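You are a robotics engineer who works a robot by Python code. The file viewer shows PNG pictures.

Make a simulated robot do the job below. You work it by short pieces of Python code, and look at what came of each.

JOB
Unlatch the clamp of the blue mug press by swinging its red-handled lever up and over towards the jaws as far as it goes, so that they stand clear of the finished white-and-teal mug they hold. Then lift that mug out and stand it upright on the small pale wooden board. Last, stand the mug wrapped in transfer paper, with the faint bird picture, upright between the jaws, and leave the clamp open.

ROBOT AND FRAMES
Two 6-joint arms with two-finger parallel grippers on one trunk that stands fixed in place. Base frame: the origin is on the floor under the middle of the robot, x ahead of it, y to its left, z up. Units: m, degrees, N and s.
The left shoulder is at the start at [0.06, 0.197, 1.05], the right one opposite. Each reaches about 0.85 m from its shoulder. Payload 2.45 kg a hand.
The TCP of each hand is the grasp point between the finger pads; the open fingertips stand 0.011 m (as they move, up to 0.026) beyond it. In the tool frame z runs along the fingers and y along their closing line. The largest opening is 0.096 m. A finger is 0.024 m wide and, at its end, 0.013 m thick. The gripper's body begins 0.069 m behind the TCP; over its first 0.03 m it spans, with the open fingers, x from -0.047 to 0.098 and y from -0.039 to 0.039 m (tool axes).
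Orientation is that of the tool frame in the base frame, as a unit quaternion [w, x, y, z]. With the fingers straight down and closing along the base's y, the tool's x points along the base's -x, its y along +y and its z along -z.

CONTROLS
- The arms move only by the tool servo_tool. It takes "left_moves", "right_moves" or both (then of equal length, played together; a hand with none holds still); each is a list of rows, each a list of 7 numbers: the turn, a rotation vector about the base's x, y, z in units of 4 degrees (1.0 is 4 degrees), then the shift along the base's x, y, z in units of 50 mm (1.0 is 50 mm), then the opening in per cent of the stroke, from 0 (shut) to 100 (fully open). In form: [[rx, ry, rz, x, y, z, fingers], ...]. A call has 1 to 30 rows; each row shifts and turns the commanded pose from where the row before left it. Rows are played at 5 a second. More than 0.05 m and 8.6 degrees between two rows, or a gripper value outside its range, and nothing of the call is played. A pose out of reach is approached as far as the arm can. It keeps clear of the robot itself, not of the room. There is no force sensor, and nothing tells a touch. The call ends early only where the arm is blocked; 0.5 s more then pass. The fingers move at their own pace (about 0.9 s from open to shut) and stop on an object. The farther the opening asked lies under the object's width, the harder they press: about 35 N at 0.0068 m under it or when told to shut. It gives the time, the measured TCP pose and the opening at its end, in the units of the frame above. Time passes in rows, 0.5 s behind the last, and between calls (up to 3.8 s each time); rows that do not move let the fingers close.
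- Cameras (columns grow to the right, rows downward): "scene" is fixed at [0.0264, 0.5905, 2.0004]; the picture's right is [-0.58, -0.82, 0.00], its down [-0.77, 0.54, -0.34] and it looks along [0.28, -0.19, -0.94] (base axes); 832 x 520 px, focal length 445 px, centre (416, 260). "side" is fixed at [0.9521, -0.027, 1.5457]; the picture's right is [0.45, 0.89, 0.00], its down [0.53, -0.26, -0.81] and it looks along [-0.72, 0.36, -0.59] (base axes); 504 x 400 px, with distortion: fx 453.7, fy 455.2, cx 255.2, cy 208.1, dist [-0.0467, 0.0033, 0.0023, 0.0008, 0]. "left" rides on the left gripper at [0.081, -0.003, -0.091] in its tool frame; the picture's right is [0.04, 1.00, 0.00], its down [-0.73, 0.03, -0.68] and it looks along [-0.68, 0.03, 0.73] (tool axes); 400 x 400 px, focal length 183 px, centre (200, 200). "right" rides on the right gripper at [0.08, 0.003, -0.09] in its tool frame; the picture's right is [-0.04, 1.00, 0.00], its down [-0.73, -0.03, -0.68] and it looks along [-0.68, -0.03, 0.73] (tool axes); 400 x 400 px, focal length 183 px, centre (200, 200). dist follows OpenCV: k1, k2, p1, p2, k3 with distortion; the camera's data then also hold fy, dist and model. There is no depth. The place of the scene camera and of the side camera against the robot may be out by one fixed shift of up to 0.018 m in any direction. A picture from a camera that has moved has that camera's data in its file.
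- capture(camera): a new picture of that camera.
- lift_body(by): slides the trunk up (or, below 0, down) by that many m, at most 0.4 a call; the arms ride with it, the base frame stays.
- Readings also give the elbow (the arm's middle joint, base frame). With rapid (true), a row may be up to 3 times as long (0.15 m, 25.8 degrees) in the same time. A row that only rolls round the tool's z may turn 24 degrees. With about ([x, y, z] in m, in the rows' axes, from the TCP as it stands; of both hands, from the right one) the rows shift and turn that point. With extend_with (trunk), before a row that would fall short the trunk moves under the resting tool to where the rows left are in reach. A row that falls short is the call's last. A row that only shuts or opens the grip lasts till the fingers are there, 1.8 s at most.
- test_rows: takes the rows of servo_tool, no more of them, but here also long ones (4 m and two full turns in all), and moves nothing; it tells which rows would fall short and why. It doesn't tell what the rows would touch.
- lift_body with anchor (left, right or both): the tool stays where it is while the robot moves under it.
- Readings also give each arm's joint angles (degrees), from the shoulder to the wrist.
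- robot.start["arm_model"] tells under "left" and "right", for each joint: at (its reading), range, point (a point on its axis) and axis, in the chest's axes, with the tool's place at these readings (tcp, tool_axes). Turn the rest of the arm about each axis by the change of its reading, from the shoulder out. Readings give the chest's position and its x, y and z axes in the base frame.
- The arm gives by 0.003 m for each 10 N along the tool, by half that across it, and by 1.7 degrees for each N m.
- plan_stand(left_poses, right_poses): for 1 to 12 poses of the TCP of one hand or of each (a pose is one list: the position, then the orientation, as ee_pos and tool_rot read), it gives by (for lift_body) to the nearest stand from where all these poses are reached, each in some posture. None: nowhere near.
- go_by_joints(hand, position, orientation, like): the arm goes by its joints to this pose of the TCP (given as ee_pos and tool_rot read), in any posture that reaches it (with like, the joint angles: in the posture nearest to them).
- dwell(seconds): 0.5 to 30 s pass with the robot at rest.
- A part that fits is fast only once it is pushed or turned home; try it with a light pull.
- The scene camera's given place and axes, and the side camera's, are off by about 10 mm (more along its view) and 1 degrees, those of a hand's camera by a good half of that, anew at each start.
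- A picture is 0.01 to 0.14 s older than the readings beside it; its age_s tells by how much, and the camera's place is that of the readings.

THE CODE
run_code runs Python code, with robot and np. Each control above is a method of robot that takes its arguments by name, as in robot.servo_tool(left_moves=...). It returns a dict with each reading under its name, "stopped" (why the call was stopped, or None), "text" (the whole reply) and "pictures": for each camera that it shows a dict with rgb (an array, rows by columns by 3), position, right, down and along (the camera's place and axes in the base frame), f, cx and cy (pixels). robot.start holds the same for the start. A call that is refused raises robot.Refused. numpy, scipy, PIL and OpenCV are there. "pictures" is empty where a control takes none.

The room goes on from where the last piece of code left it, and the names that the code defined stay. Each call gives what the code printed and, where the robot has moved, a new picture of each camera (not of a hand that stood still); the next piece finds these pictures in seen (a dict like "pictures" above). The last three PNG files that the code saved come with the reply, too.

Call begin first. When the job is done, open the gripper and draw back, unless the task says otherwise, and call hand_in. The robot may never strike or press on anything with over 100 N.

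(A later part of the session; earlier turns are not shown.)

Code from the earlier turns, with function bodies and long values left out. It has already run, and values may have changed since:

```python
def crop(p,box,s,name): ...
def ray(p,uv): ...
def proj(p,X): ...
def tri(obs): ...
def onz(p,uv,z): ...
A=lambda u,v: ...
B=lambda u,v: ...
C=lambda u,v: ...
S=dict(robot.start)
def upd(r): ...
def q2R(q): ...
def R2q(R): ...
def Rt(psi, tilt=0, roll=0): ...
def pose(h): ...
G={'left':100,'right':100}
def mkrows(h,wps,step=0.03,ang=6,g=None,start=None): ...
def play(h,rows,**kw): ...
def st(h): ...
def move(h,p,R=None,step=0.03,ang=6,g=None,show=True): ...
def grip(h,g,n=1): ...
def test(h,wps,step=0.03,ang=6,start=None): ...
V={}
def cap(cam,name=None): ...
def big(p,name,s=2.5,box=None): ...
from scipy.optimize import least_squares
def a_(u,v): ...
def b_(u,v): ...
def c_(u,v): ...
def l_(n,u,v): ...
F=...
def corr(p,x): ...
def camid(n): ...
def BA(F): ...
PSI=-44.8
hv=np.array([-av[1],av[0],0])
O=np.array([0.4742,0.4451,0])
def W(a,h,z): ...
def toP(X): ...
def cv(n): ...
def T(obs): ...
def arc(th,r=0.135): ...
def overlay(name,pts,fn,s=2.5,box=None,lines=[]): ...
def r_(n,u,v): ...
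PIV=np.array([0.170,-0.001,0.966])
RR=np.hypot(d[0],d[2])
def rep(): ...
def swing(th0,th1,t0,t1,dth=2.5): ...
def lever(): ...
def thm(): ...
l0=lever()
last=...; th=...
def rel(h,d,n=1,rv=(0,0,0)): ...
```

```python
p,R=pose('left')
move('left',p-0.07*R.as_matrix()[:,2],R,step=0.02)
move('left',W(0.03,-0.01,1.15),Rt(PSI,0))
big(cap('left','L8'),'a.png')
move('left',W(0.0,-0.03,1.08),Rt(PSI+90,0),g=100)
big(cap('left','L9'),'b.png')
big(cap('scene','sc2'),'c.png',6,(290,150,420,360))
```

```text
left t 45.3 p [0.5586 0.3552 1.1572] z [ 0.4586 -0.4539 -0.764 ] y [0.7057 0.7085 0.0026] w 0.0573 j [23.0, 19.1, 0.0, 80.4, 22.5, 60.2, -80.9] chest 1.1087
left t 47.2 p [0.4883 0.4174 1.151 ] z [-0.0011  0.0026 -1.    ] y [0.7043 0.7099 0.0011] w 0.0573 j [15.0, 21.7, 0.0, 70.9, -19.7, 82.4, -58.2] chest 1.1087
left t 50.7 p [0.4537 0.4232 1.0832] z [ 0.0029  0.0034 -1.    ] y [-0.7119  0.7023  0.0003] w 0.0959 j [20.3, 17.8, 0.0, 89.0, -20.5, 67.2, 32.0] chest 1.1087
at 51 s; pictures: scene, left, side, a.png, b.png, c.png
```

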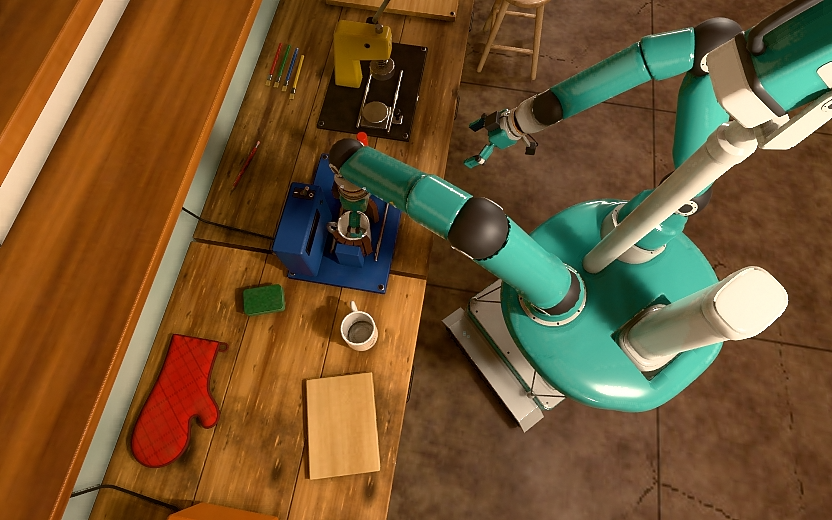

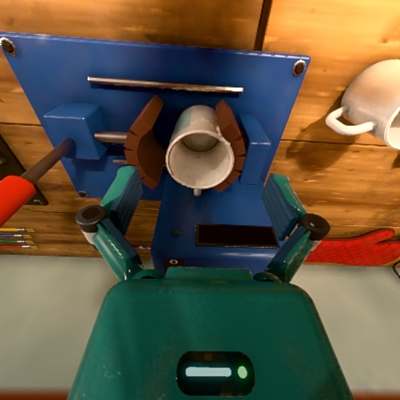

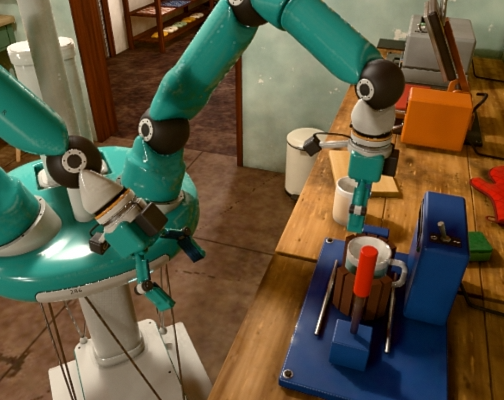

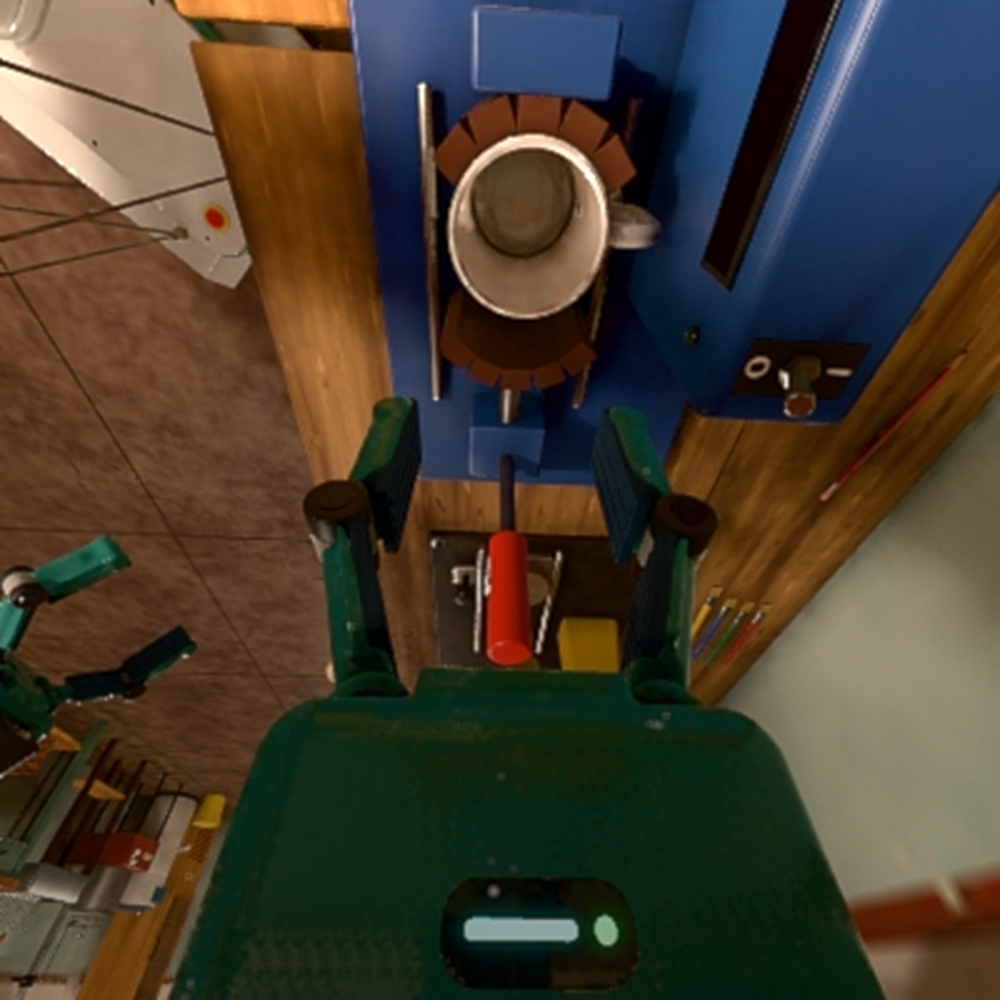

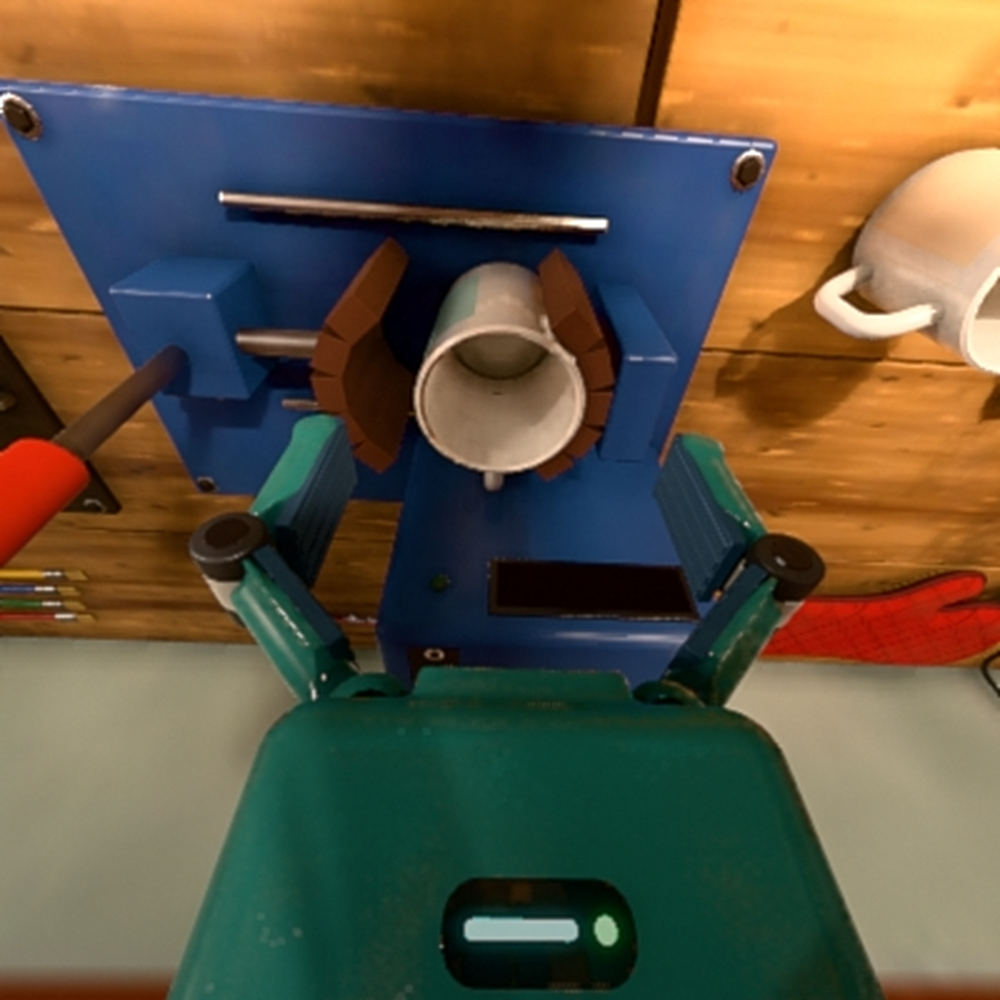

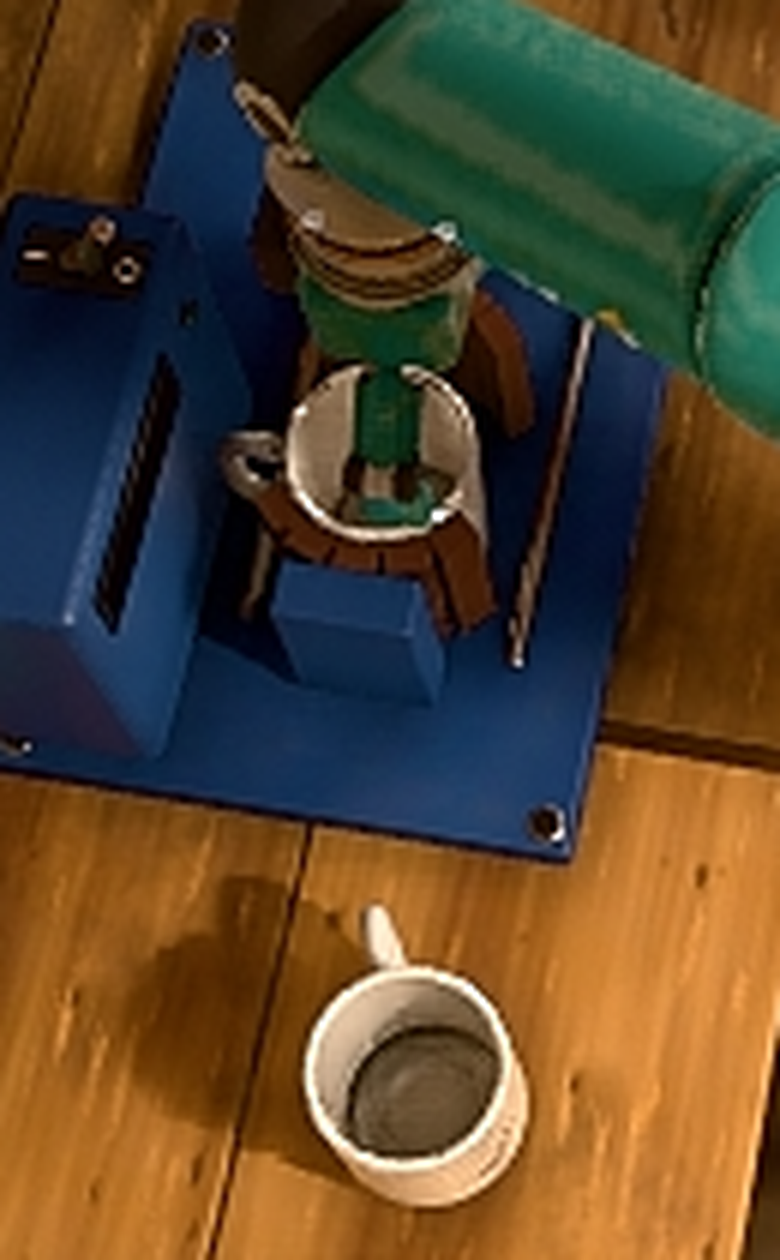

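```python
move('left',W(0.0,-0.05,1.10),Rt(PSI+90,0))
move('left',W(-0.25,-0.09,1.08),Rt(57,0))
big(cap('left','L10'),'a.png')
move('left',W(-0.44,-0.06,1.08),Rt(57,0))
big(cap('left','L11'),'b.png')
move('left',W(-0.30,-0.06,1.09),Rt(135,0))
big(cap('left','L12'),'c.png')
```

```text
left t 51.3 p [0.4381 0.4084 1.0963] z [ 0.0048  0.0042 -1.    ] y [-0.7093  0.7049 -0.0005] w 0.0959 j [18.4, 13.9, 0.0, 92.8, -20.7, 67.9, 33.6] chest 1.1087
left t 53.5 p [0.2334 0.558  1.084 ] z [-0.0026 -0.0037 -1.    ] y [-0.836   0.5488  0.0001] w 0.0959 j [57.4, 0.3, 0.0, 102.1, -12.0, 61.5, 3.5] chest 1.1087
left t 55.3 p [0.1202 0.7147 1.0772] z [-0.0016 -0.0054 -1.    ] y [-0.836   0.5488 -0.0016] w 0.0959 j [81.9, 19.1, 0.0, 67.4, -3.0, 74.1, -24.9] chest 1.1087
left t 58.4 p [0.2204 0.6128 1.0888] z [-0.0037  0.0015 -1.    ] y [-0.703  -0.7112  0.0015] w 0.0959 j [63.3, 6.3, 0.0, 90.1, -10.0, 65.9, 74.8] chest 1.1087
at 58 s; pictures: scene, left, side, a.png, b.png, c.png
```

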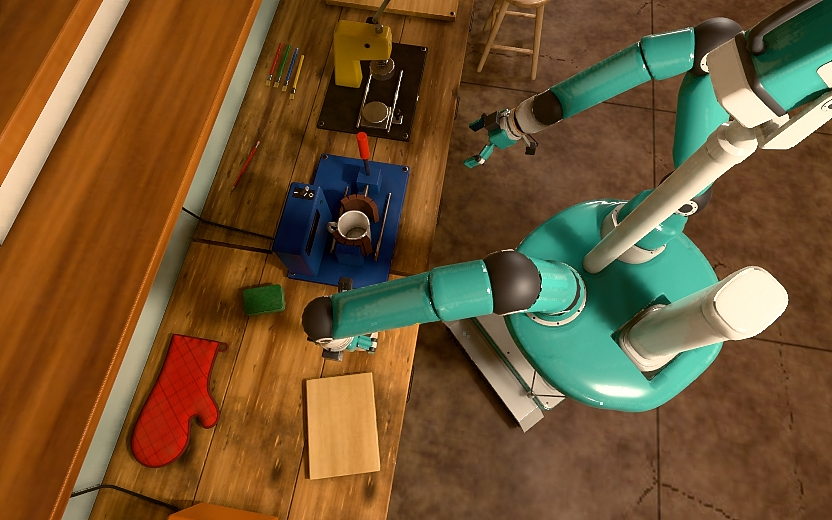

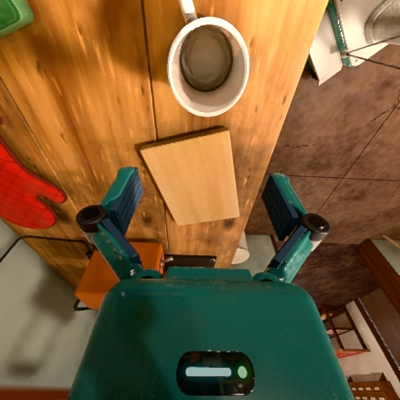

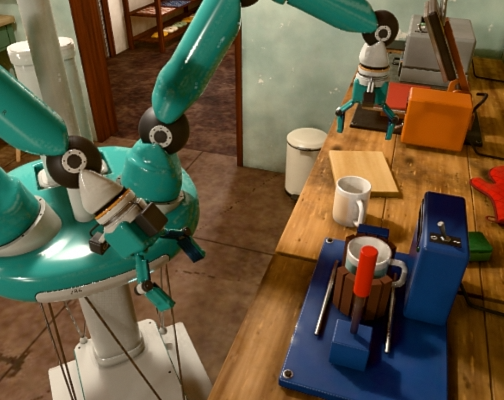

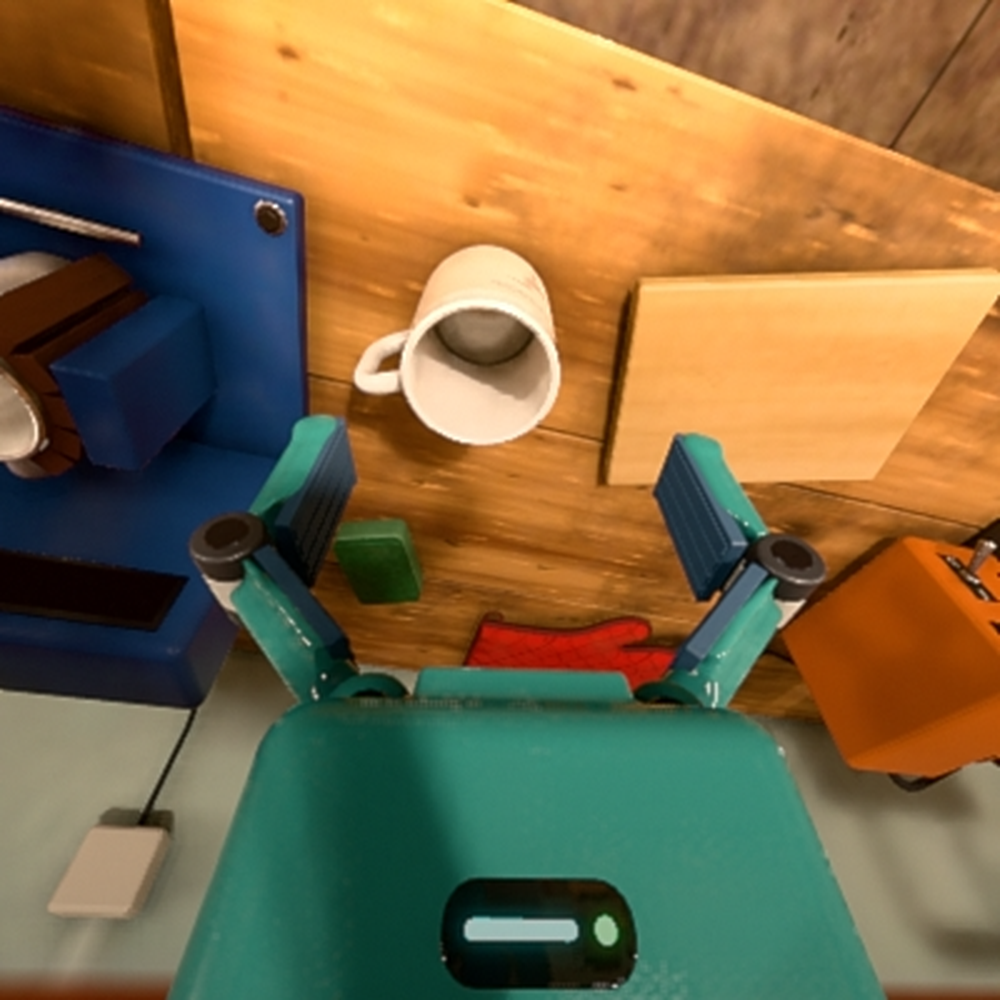

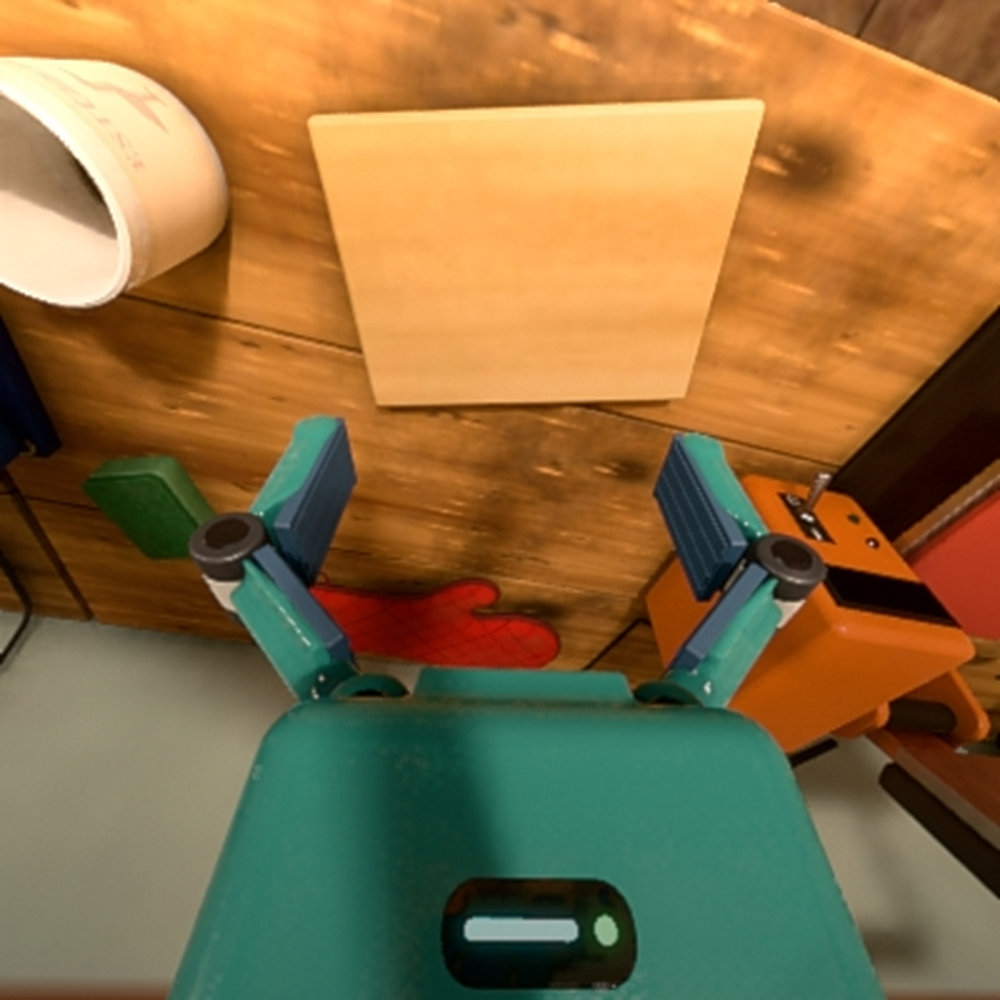

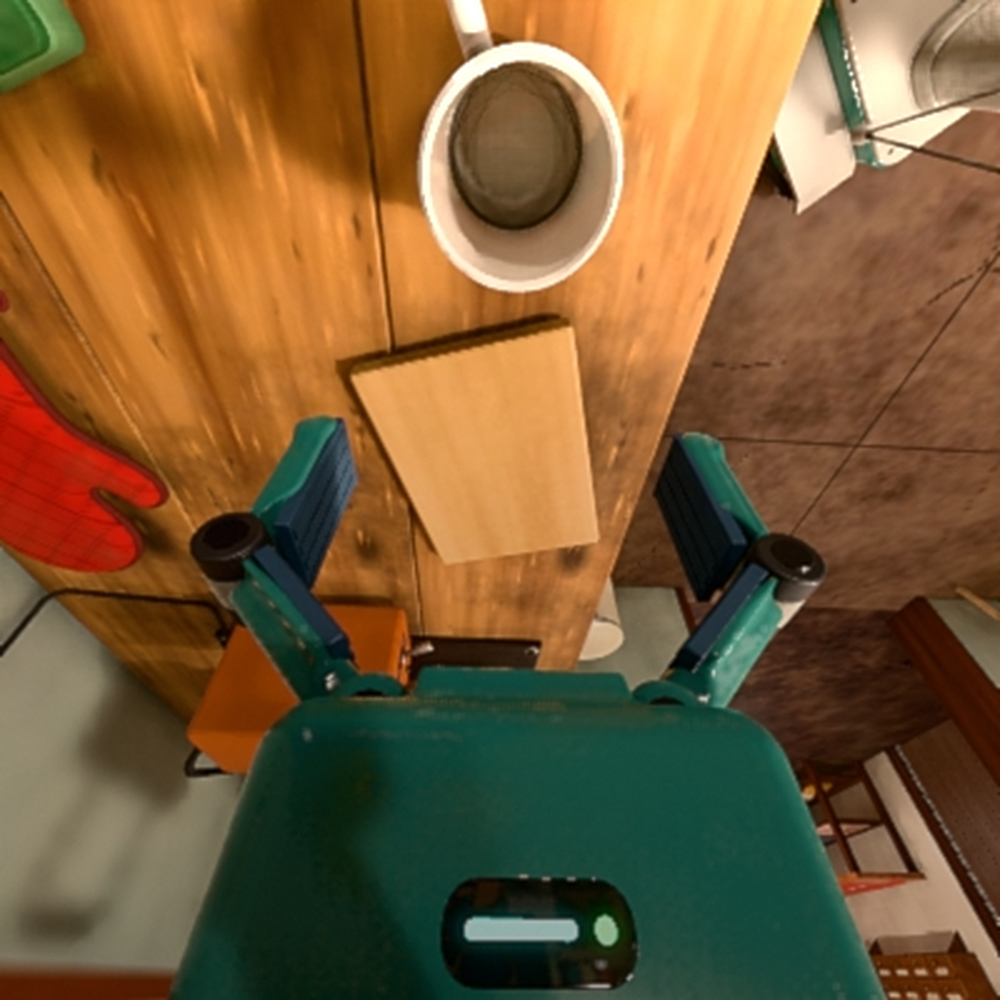

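```python
F['boltNL']+=[l_(9,747,171),l_(10,269,217)]
F['boltNR']+=[l_(9,20,116)]
F['boltFR']+=[l_(9,205,485)]
F['railNR']+=[l_(9,220,198),l_(8,436,400)]
F['railNL']+=[l_(9,607,226),l_(8,423,84),l_(10,139,239)]
F['led']+=[l_(8,691,337),l_(9,439,581)]
F['sw']+=[l_(8,799,404)]
s_=lambda u,v:('sc',(u,v))
F['bd1']=[l_(10,640,286),l_(11,309,126),l_(12,571,324),s_(372.3,372.7)]
F['bd2']=[l_(10,609,484),l_(11,378,405),l_(12,351,375),s_(306.5,379.5),b_(555,208)]
F['bd3']=[l_(10,875,480),l_(11,685,397),l_(12,446,564),s_(310,479),b_(490,46)]
F['bd4']=[l_(11,765,104),l_(12,598,541),s_(380,470),b_(277,43)]
CS,X=BA(F)
def circ(c,r,n=200):
    t=np.linspace(0,2*np.pi,n); return np.array(c)+np.c_[r*np.cos(t),r*np.sin(t),0*t]
def fitrim(obs,c0,r0=0.04,fixr=False):
    def res(x):
        out=[]
        for n,(t,l,r,b) in obs.items():
            q=proj(cv(n),circ(x[:3],r0 if fixr else x[3],720))*2.5
            out+=[q[:,1].min()-t,q[:,0].min()-l,q[:,0].max()-r,q[:,1].max()-b]
        return np.array(out)
    s=least_squares(res,[*c0,r0],x_scale=0.01,diff_step=1e-4); print(s.x,toP(s.x[:3]),np.round(s.fun,1)); return s.x
m1=fitrim({'L8':(134,449,610,319),'L9':(326,414,586,475),'L4':(211,541,704,380),'L1':(380,427,545,475),'L5':(414,416,529,506)},X['rim1'])
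m2=fitrim({'L10':(301,400,561,444),'L12':(42,419,624,293),'L1':(288,794,932,405)},X['rim2'])
print('table',T([l_(8,192,43),l_(4,274,102)]),T([l_(10,288,51),l_(1,686,146)]),T([l_(10,622,84),l_(12,712,246)]))
print('handle2 tip',T([l_(10,355,378),l_(9,814,303),l_(1,712,352)]))
overlay('L12',[],'a.png',lines=[circ(m2[:3],m2[3])]);overlay('L9',[],'b.png',lines=[circ(m1[:3],m1[3]),circ(m1[:3]-[0,0,0.095],m1[3])])
overlay('L10',[],'c.png',lines=[circ(m2[:3],m2[3]),circ(m2[:3]-[0,0,0.095],m2[3])])
```

```text
[[ -0.4389   0.5873  -0.7551  -4.0282   4.4421 -14.0261]
 [  0.2778   0.4347  -0.0101   8.0076   4.1846  -5.1878]
 [  0.7918   0.0511  -0.1243  -1.6844   6.129    9.0159]
 [ -0.5329   0.7656   0.083    3.8612   2.4192 -14.6104]]
boltNL [0.3296 0.4659 0.9033] [0.9, 0.1, 0.4, 0.4, 0.3, 0.2, 0.6, 0.3]
boltNR [0.5798 0.2166 0.9034] [0.4, 0.3, 0.4, 0.5, 0.2, 0.5, 0.5, 0.9]
boltFR [0.7446 0.3822 0.904 ] [0.5, 0.1, 0.9, 0.2, 0.4, 0.2, 1.0, 0.6]
railNR [0.5372 0.2971 0.9102] [0.1, 1.0, 0.3, 0.6, 0.4, 0.4, 0.1, 0.5, 0.1, 0.3, 0.9]
railNL [0.396  0.4379 0.9107] [0.7, 0.7, 0.2, 0.7, 0.1, 0.3, 0.4, 0.2, 0.4, 1.0, 0.4]
railFR [0.6215 0.3827 0.9101] [0.9, 0.2, 0.5, 0.1, 0.0]
bbNL [0.6755 0.1485 0.8956] [0.6, 0.4, 0.7, 0.4, 0.3, 0.1, 0.1]
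bbFL [0.8558 0.3285 0.8939] [0.6, 0.5, 0.5, 0.1, 0.3, 0.0]
root [0.5938 0.3259 0.9652] [0.8, 0.8, 0.2, 0.6, 0.6, 0.2, 0.2, 0.4, 1.2]
red0 [0.6512 0.2664 0.9995] [0.6, 0.5, 0.8, 1.2, 0.6, 0.0, 0.3, 0.3]
red1 [0.7046 0.2157 1.024 ] [0.3, 0.1, 0.1, 0.3]
rim1 [0.4743 0.4452 0.9931] [0.6, 1.7, 0.7, 1.8, 1.0, 1.2, 0.5]
rim2 [0.2547 0.5747 0.9733] [1.4, 1.7, 0.1, 2.8, 0.9]
led [0.5502 0.4798 1.0417] [0.7, 0.6, 0.5, 0.3, 0.3, 0.8, 0.3]
sw [0.5664 0.4961 1.1011] [0.9, 0.7, 0.5, 0.2, 0.3, 0.5]
bd1 [0.1669 0.6038 0.8961] [0.4, 2.5, 0.8, 1.1]
bd2 [0.2404 0.7411 0.899 ] [0.2, 0.4, 0.4, 0.6, 0.1]
bd3 [0.0499 0.8431 0.9013] [0.3, 0.2, 0.5, 0.4, 0.4]
bd4 [-0.0238  0.7069  0.8998] [0.4, 0.3, 0.4, 0.5]
[0.4753 0.4434 0.9984 0.0405] [ 0.002  -0.0004  0.9984] [ 1.2  0.2  2.5  0.6 -2.6  0.3  1.  -0.9  2.1 -0.6  1.5 -0.3 -1.6  2.  -0.3  0.   3.2 -0.1 -1.  -1. ]
[0.2583 0.5732 0.977  0.0401] [-0.2434 -0.0612  0.977 ] [-2.6  1.7  0.4  1.  -0.4 -0.7 -0.8 -2.6  1.5  0.8  1.7  0.5]
table (array([-0.0608, -0.1942,  0.8871]), array([0.0002, 0.0002])) (array([-0.1229, -0.1551,  0.8812]), array([0.0005, 0.0005])) (array([-0.2818, -0.1853,  0.8851]), array([0.0001, 0.0001]))
handle2 tip (array([-0.1705, -0.0294,  0.9299]), array([0.0101, 0.0046, 0.0056]))
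at 58 s; pictures: a.png, b.png, c.png
```

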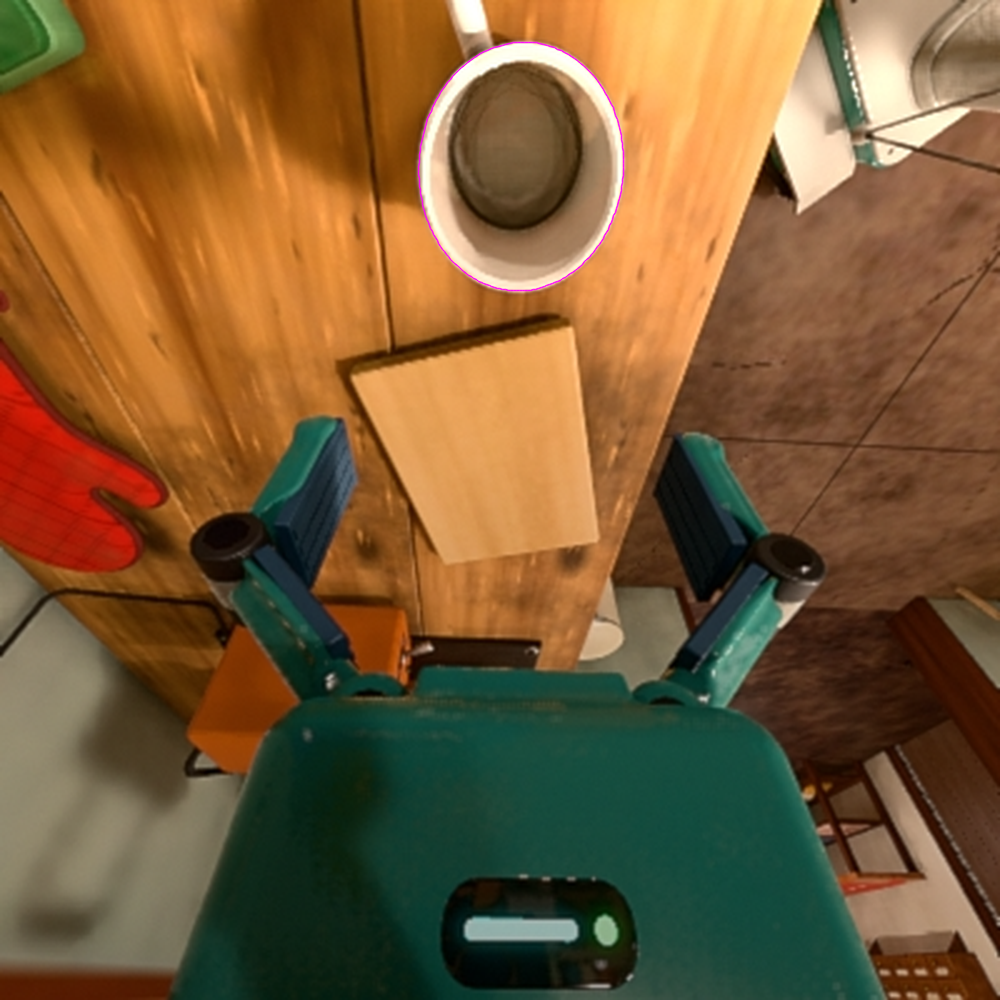

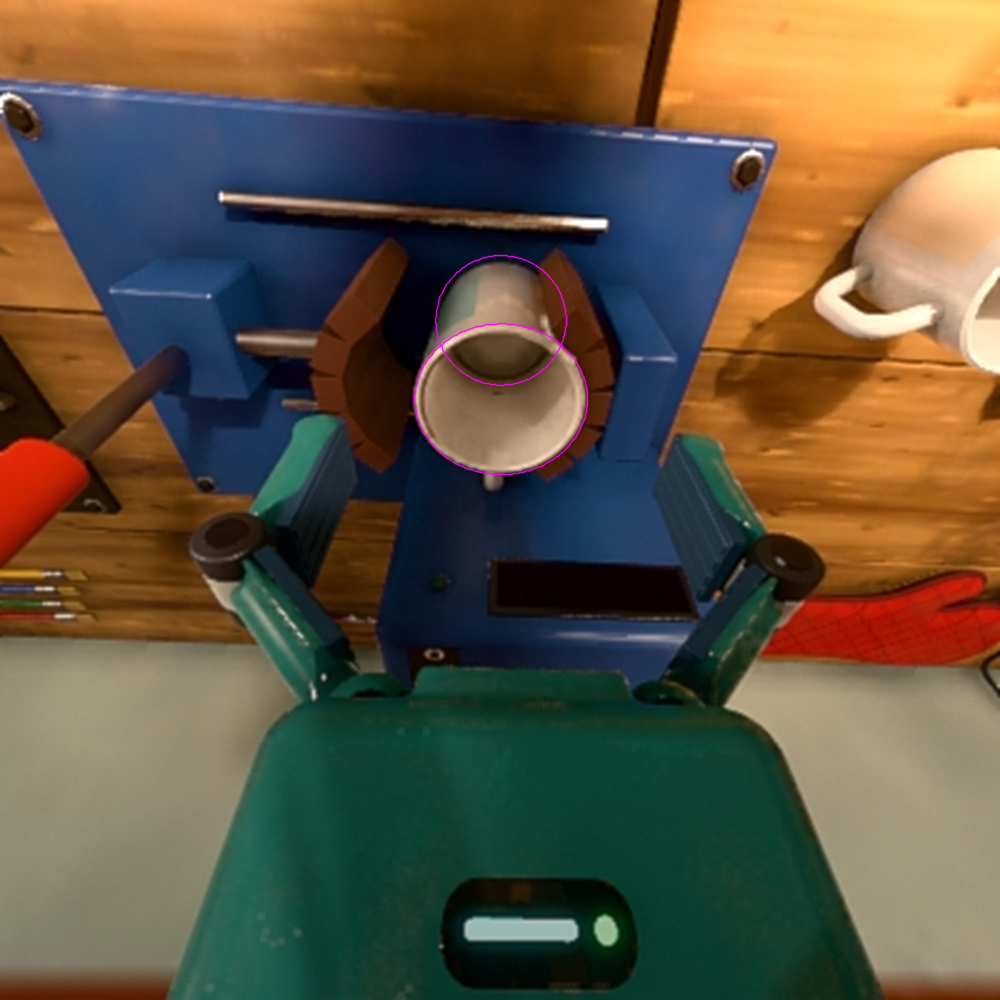

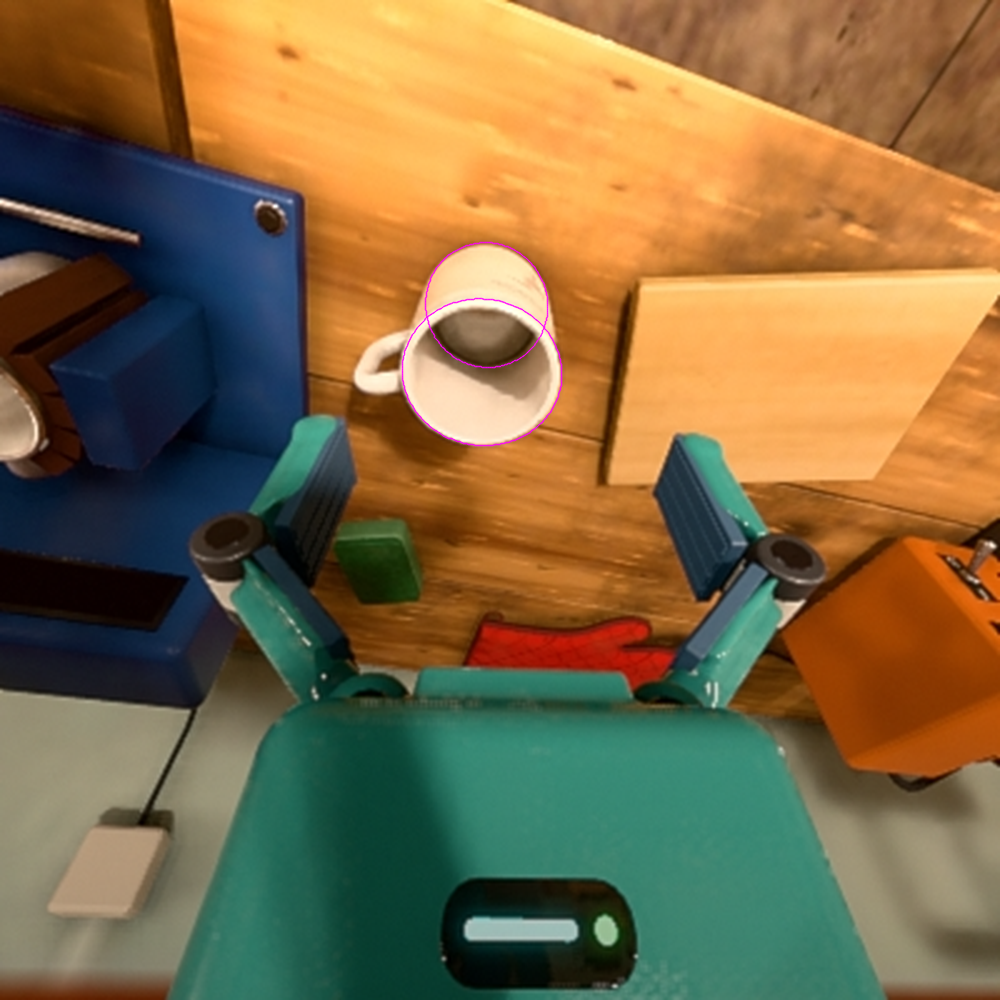

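```python
for uv in [(451,187),(435,152),(620,192),(636,170),(470,370),(441,355),(575,373),(598,353),(516,365),(516,390)]:
    print(uv,toP(onz(cv('L8'),(uv[0]/2.5,uv[1]/2.5),0.991)))
print('handle1',toP(onz(cv('L8'),(662/2.5,228/2.5),0.96)),'box',T([l_(8,731,290),l_(9,489,616),l_(4,838,372)]))
CMD={'left':pose('left')}
def go(p,R=None,step=0.03,ang=6,g=None,h='left'):
    if g is not None: G[h]=g
    R=CMD[h][1] if R is None else R
    r=play(h,mkrows(h,[(p,R)],step,ang,start=CMD[h])); CMD[h]=(np.array(p,float),R)
    pm,Rm=pose(h); print('t',S['clock'],'P',toP(pm),'err mm',np.round((pm-p)*1000,1),'rot',np.round((Rm*R.inv()).as_rotvec(degrees=True),2),'w',S[h+'_gripper_width'],'j6',S[h+'_joint angles'][-1],'chest',S['chest position'][2])
    return r
RG=Rt(PSI+180)
g1=W(0.002,-0.0385,0.990)
go(W(-0.15,-0.05,1.10),RG,g=35)
go(g1+[0,0,0.10])
go(g1+[0,0,0.05],step=0.015)
cap('left','L13')
overlay('L13',[pose('left')[0],g1],'a.png',s=4,box=(100,50,330,280),lines=[circ(m1[:3],m1[3])])
big(cap('right'),'b.png',5,(200,100,400,290))
```

```text
(451, 187) [-0.0163 -0.0402  0.991 ]
(435, 152) [-0.0293 -0.0473  0.991 ]
(620, 192) [-0.0186  0.0414  0.991 ]
(636, 170) [-0.0276  0.0469  0.991 ]
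(470, 370) [ 0.0785 -0.0302  0.991 ]
(441, 355) [ 0.0695 -0.0479  0.991 ]
(575, 373) [0.077  0.0354 0.991 ]
(598, 353) [0.0632 0.0472 0.991 ]
(516, 365) [ 0.0736 -0.0019  0.991 ]
(516, 390) [ 0.0908 -0.0005  0.991 ]
handle1 [0.0016 0.0763 0.96  ] box (array([0.0024, 0.0786, 1.0598]), array([0.0003, 0.0013, 0.0011]))
t 60.0 P [-0.1486 -0.053   1.1004] err mm [-1.1 -3.1  0.4] rot [-0.21  0.09  0.13] w 0.0342 j6 100.8 chest 1.1087
t 61.7 P [ 0.0027 -0.041   1.0891] err mm [-1.3 -2.3 -0.9] rot [-0.06  0.15  0.13] w 0.0342 j6 123.0 chest 1.1087
t 62.8 P [ 0.0006 -0.039   1.0404] err mm [-1.3  0.6  0.4] rot [-0.21  0.09  0.03] w 0.0342 j6 123.6 chest 1.1087
at 63 s; pictures: scene, left, side, a.png, b.png
```

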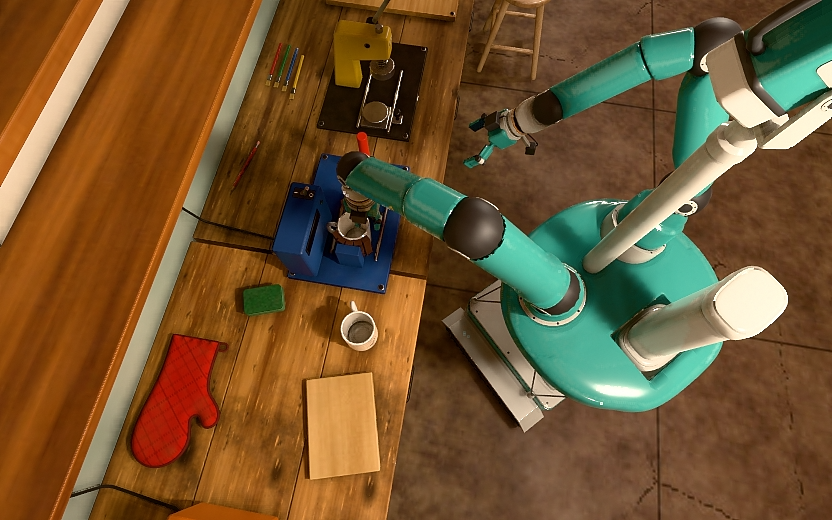

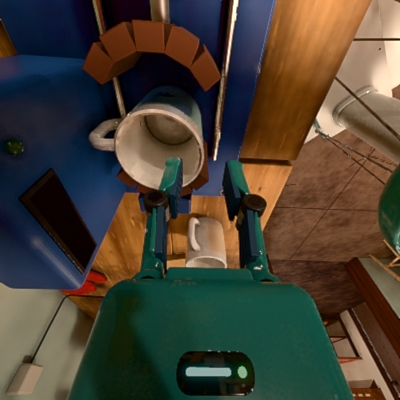

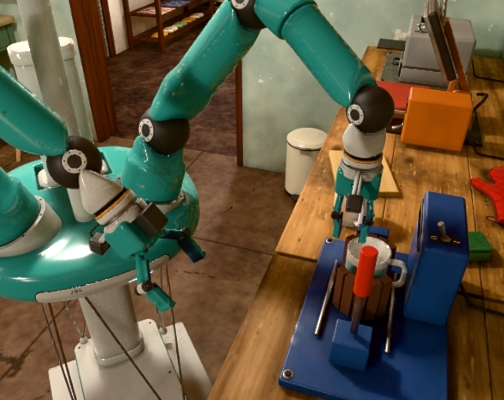

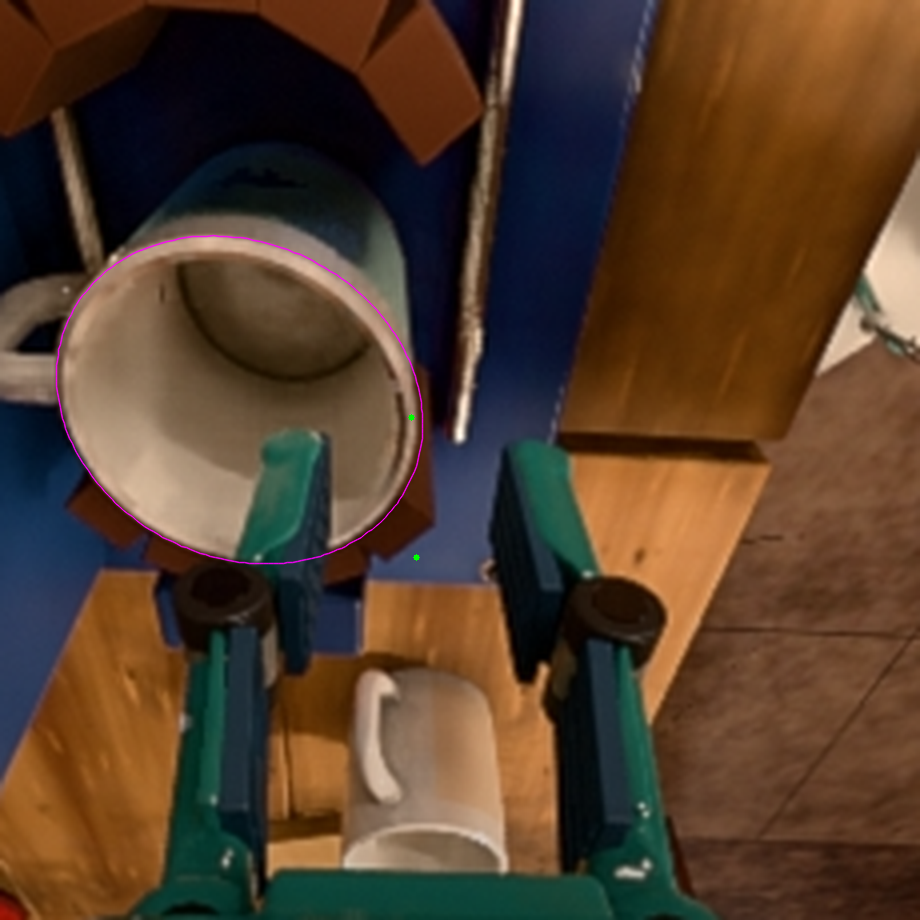

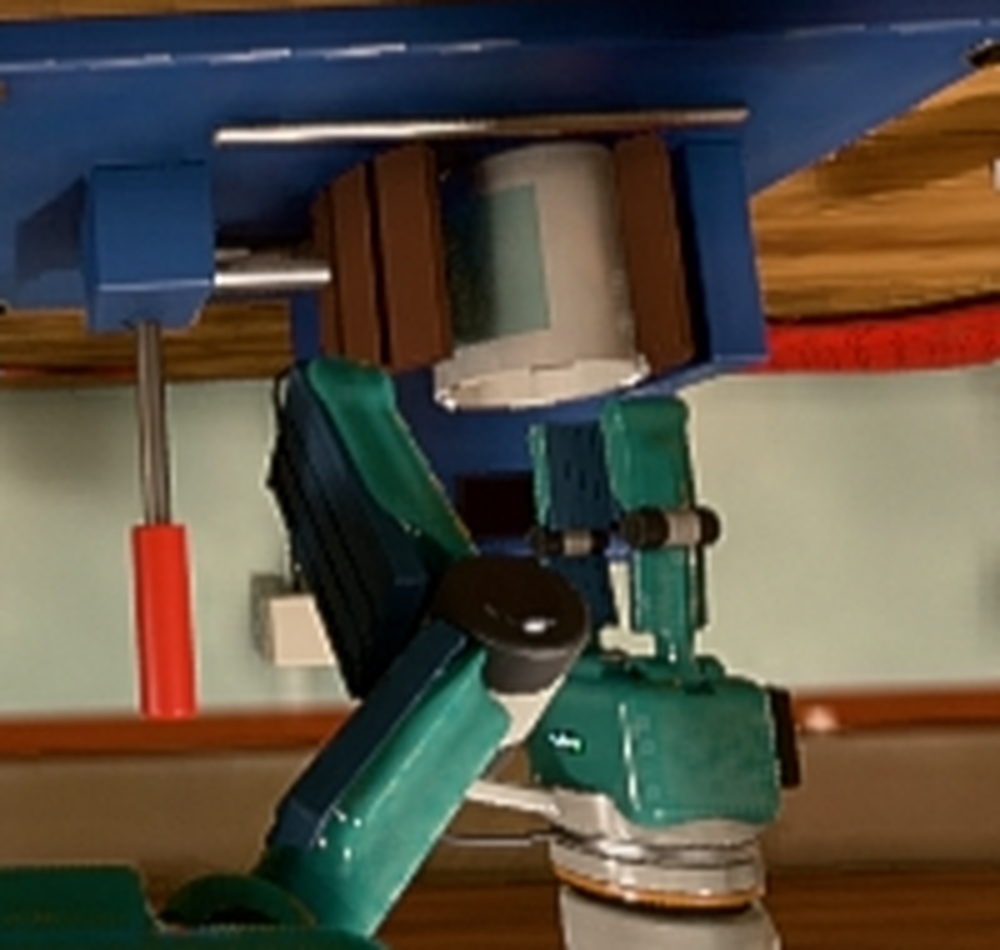

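```python
g1=W(0.003,-0.0385,0.990)
go(g1,step=0.01)
grip('left',18); grip('left',0,2)
cap('left','L14')
overlay('L14',[pose('left')[0]],'a.png',s=3,box=(30,20,330,300),lines=[circ(m1[:3],m1[3])])
big(cap('right'),'b.png',5,(200,100,400,290))
```

```text
t 64.4 P [ 0.0042 -0.038   0.9916] err mm [ 1.2 -0.5  1.6] rot [-0.21  0.09  0.03] w 0.0342 j6 125.2 chest 1.1087
left t 65.0 p [0.4508 0.4154 0.9918] z [-0.0015 -0.0037 -1.    ] y [-0.7043 -0.7099  0.0037] w 0.0169 j [23.6, 23.2, 0.0, 98.8, -23.3, 52.1, 125.1] chest 1.1087
left t 65.7 p [0.4507 0.4153 0.9913] z [-0.0008 -0.0018 -1.    ] y [-0.7043 -0.7099  0.0018] w 0.0069 j [23.6, 23.1, 0.0, 99.2, -23.5, 51.8, 125.2] chest 1.1087
at 66 s; pictures: scene, left, side, a.png, b.png
```

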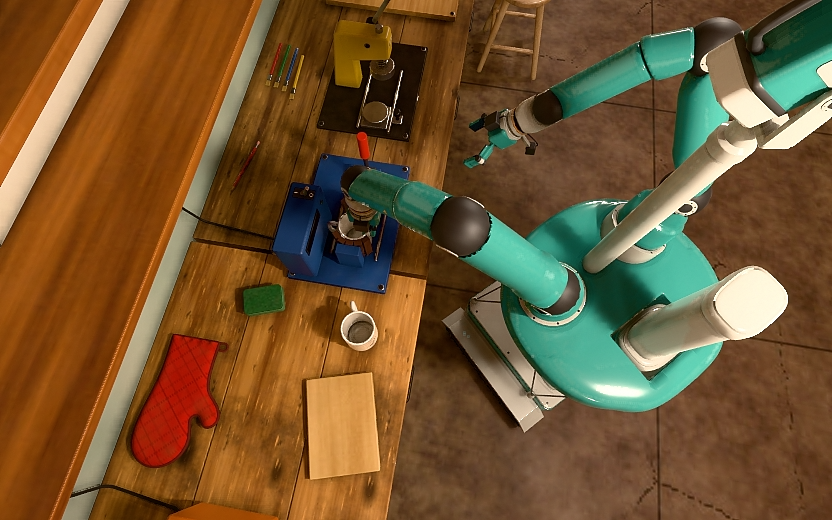

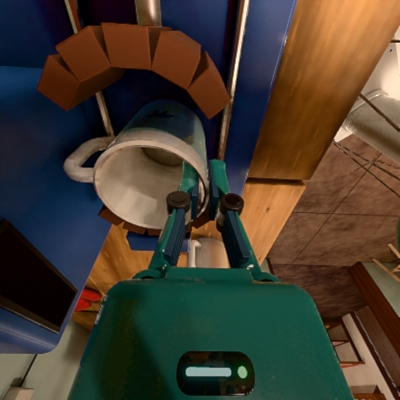

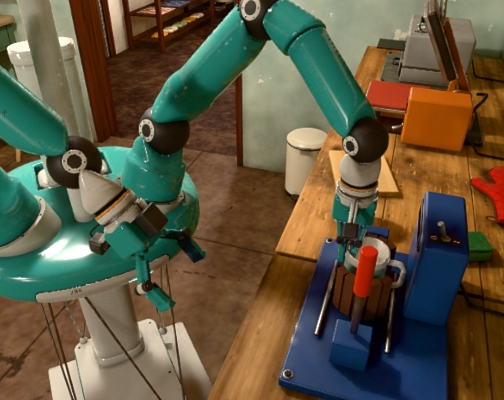

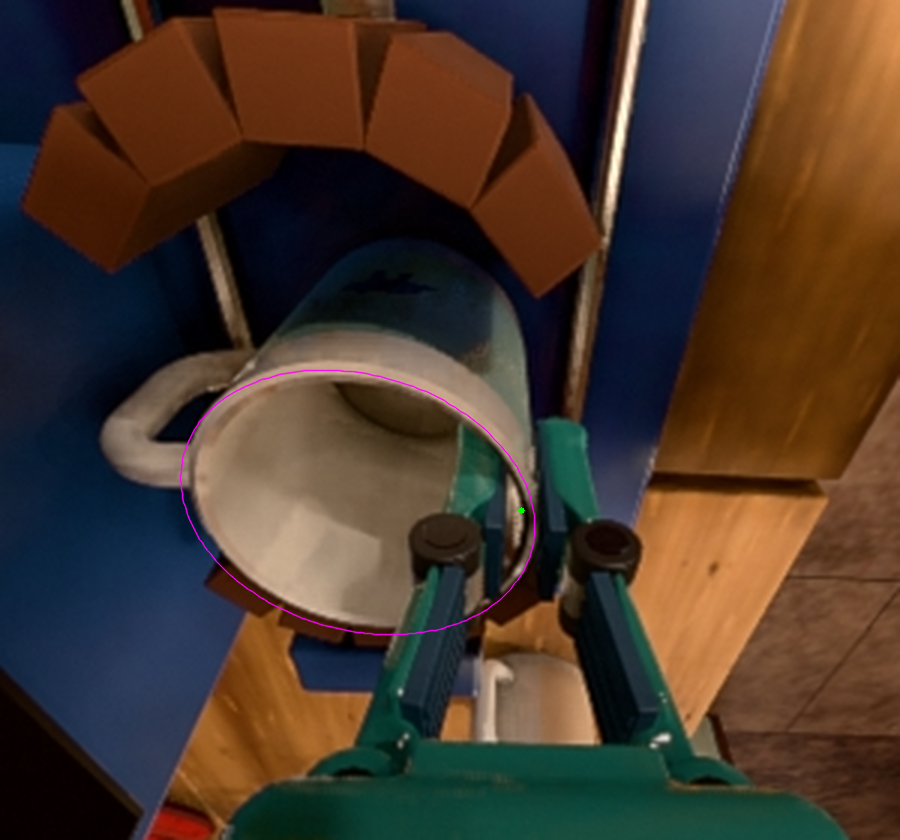

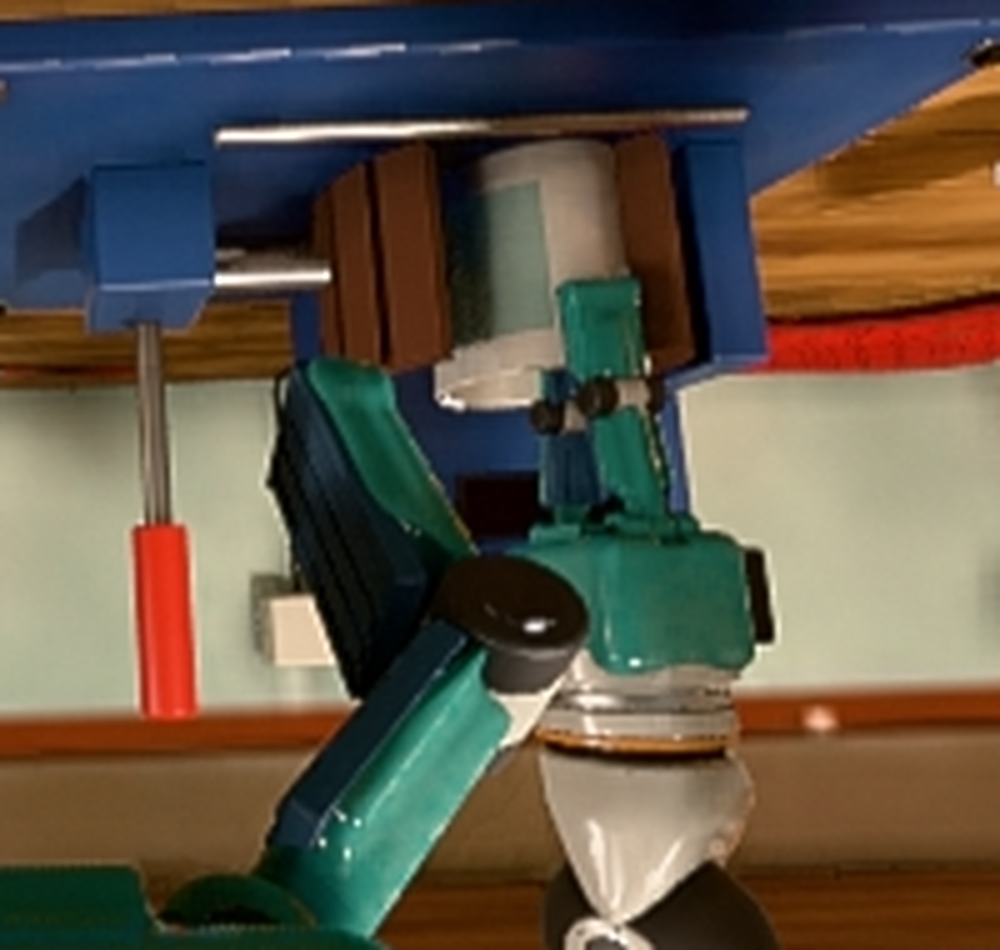

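```python
go(W(0.006,-0.0395,0.996),step=0.003)
go(W(0.012,-0.043,1.015),step=0.005)
cap('left','L15')
def carried(name,ref,c):
    p0,R0_=V[ref]['tcp'];p1,R1=V[name]['tcp']
    return p1+(R1*R0_.inv()).apply(c-p0)
overlay('L15',[pose('left')[0]],'a.png',s=3,box=(30,20,330,300),lines=[carried('L15','L14',circ(m1[:3],m1[3]))])
big(cap('right'),'b.png',5,(200,100,400,290))
```

```text
t 66.7 P [ 0.0066 -0.0403  0.9971] err mm [-0.1 -0.9  1.1] rot [-0.32  0.13 -0.12] w 0.0069 j6 125.3 chest 1.1087
t 68.0 P [ 0.0129 -0.0434  1.0143] err mm [ 0.4 -0.9 -0.7] rot [-0.42  0.17  0.13] w 0.0069 j6 125.9 chest 1.1087
at 68 s; pictures: scene, left, side, a.png, b.png
```

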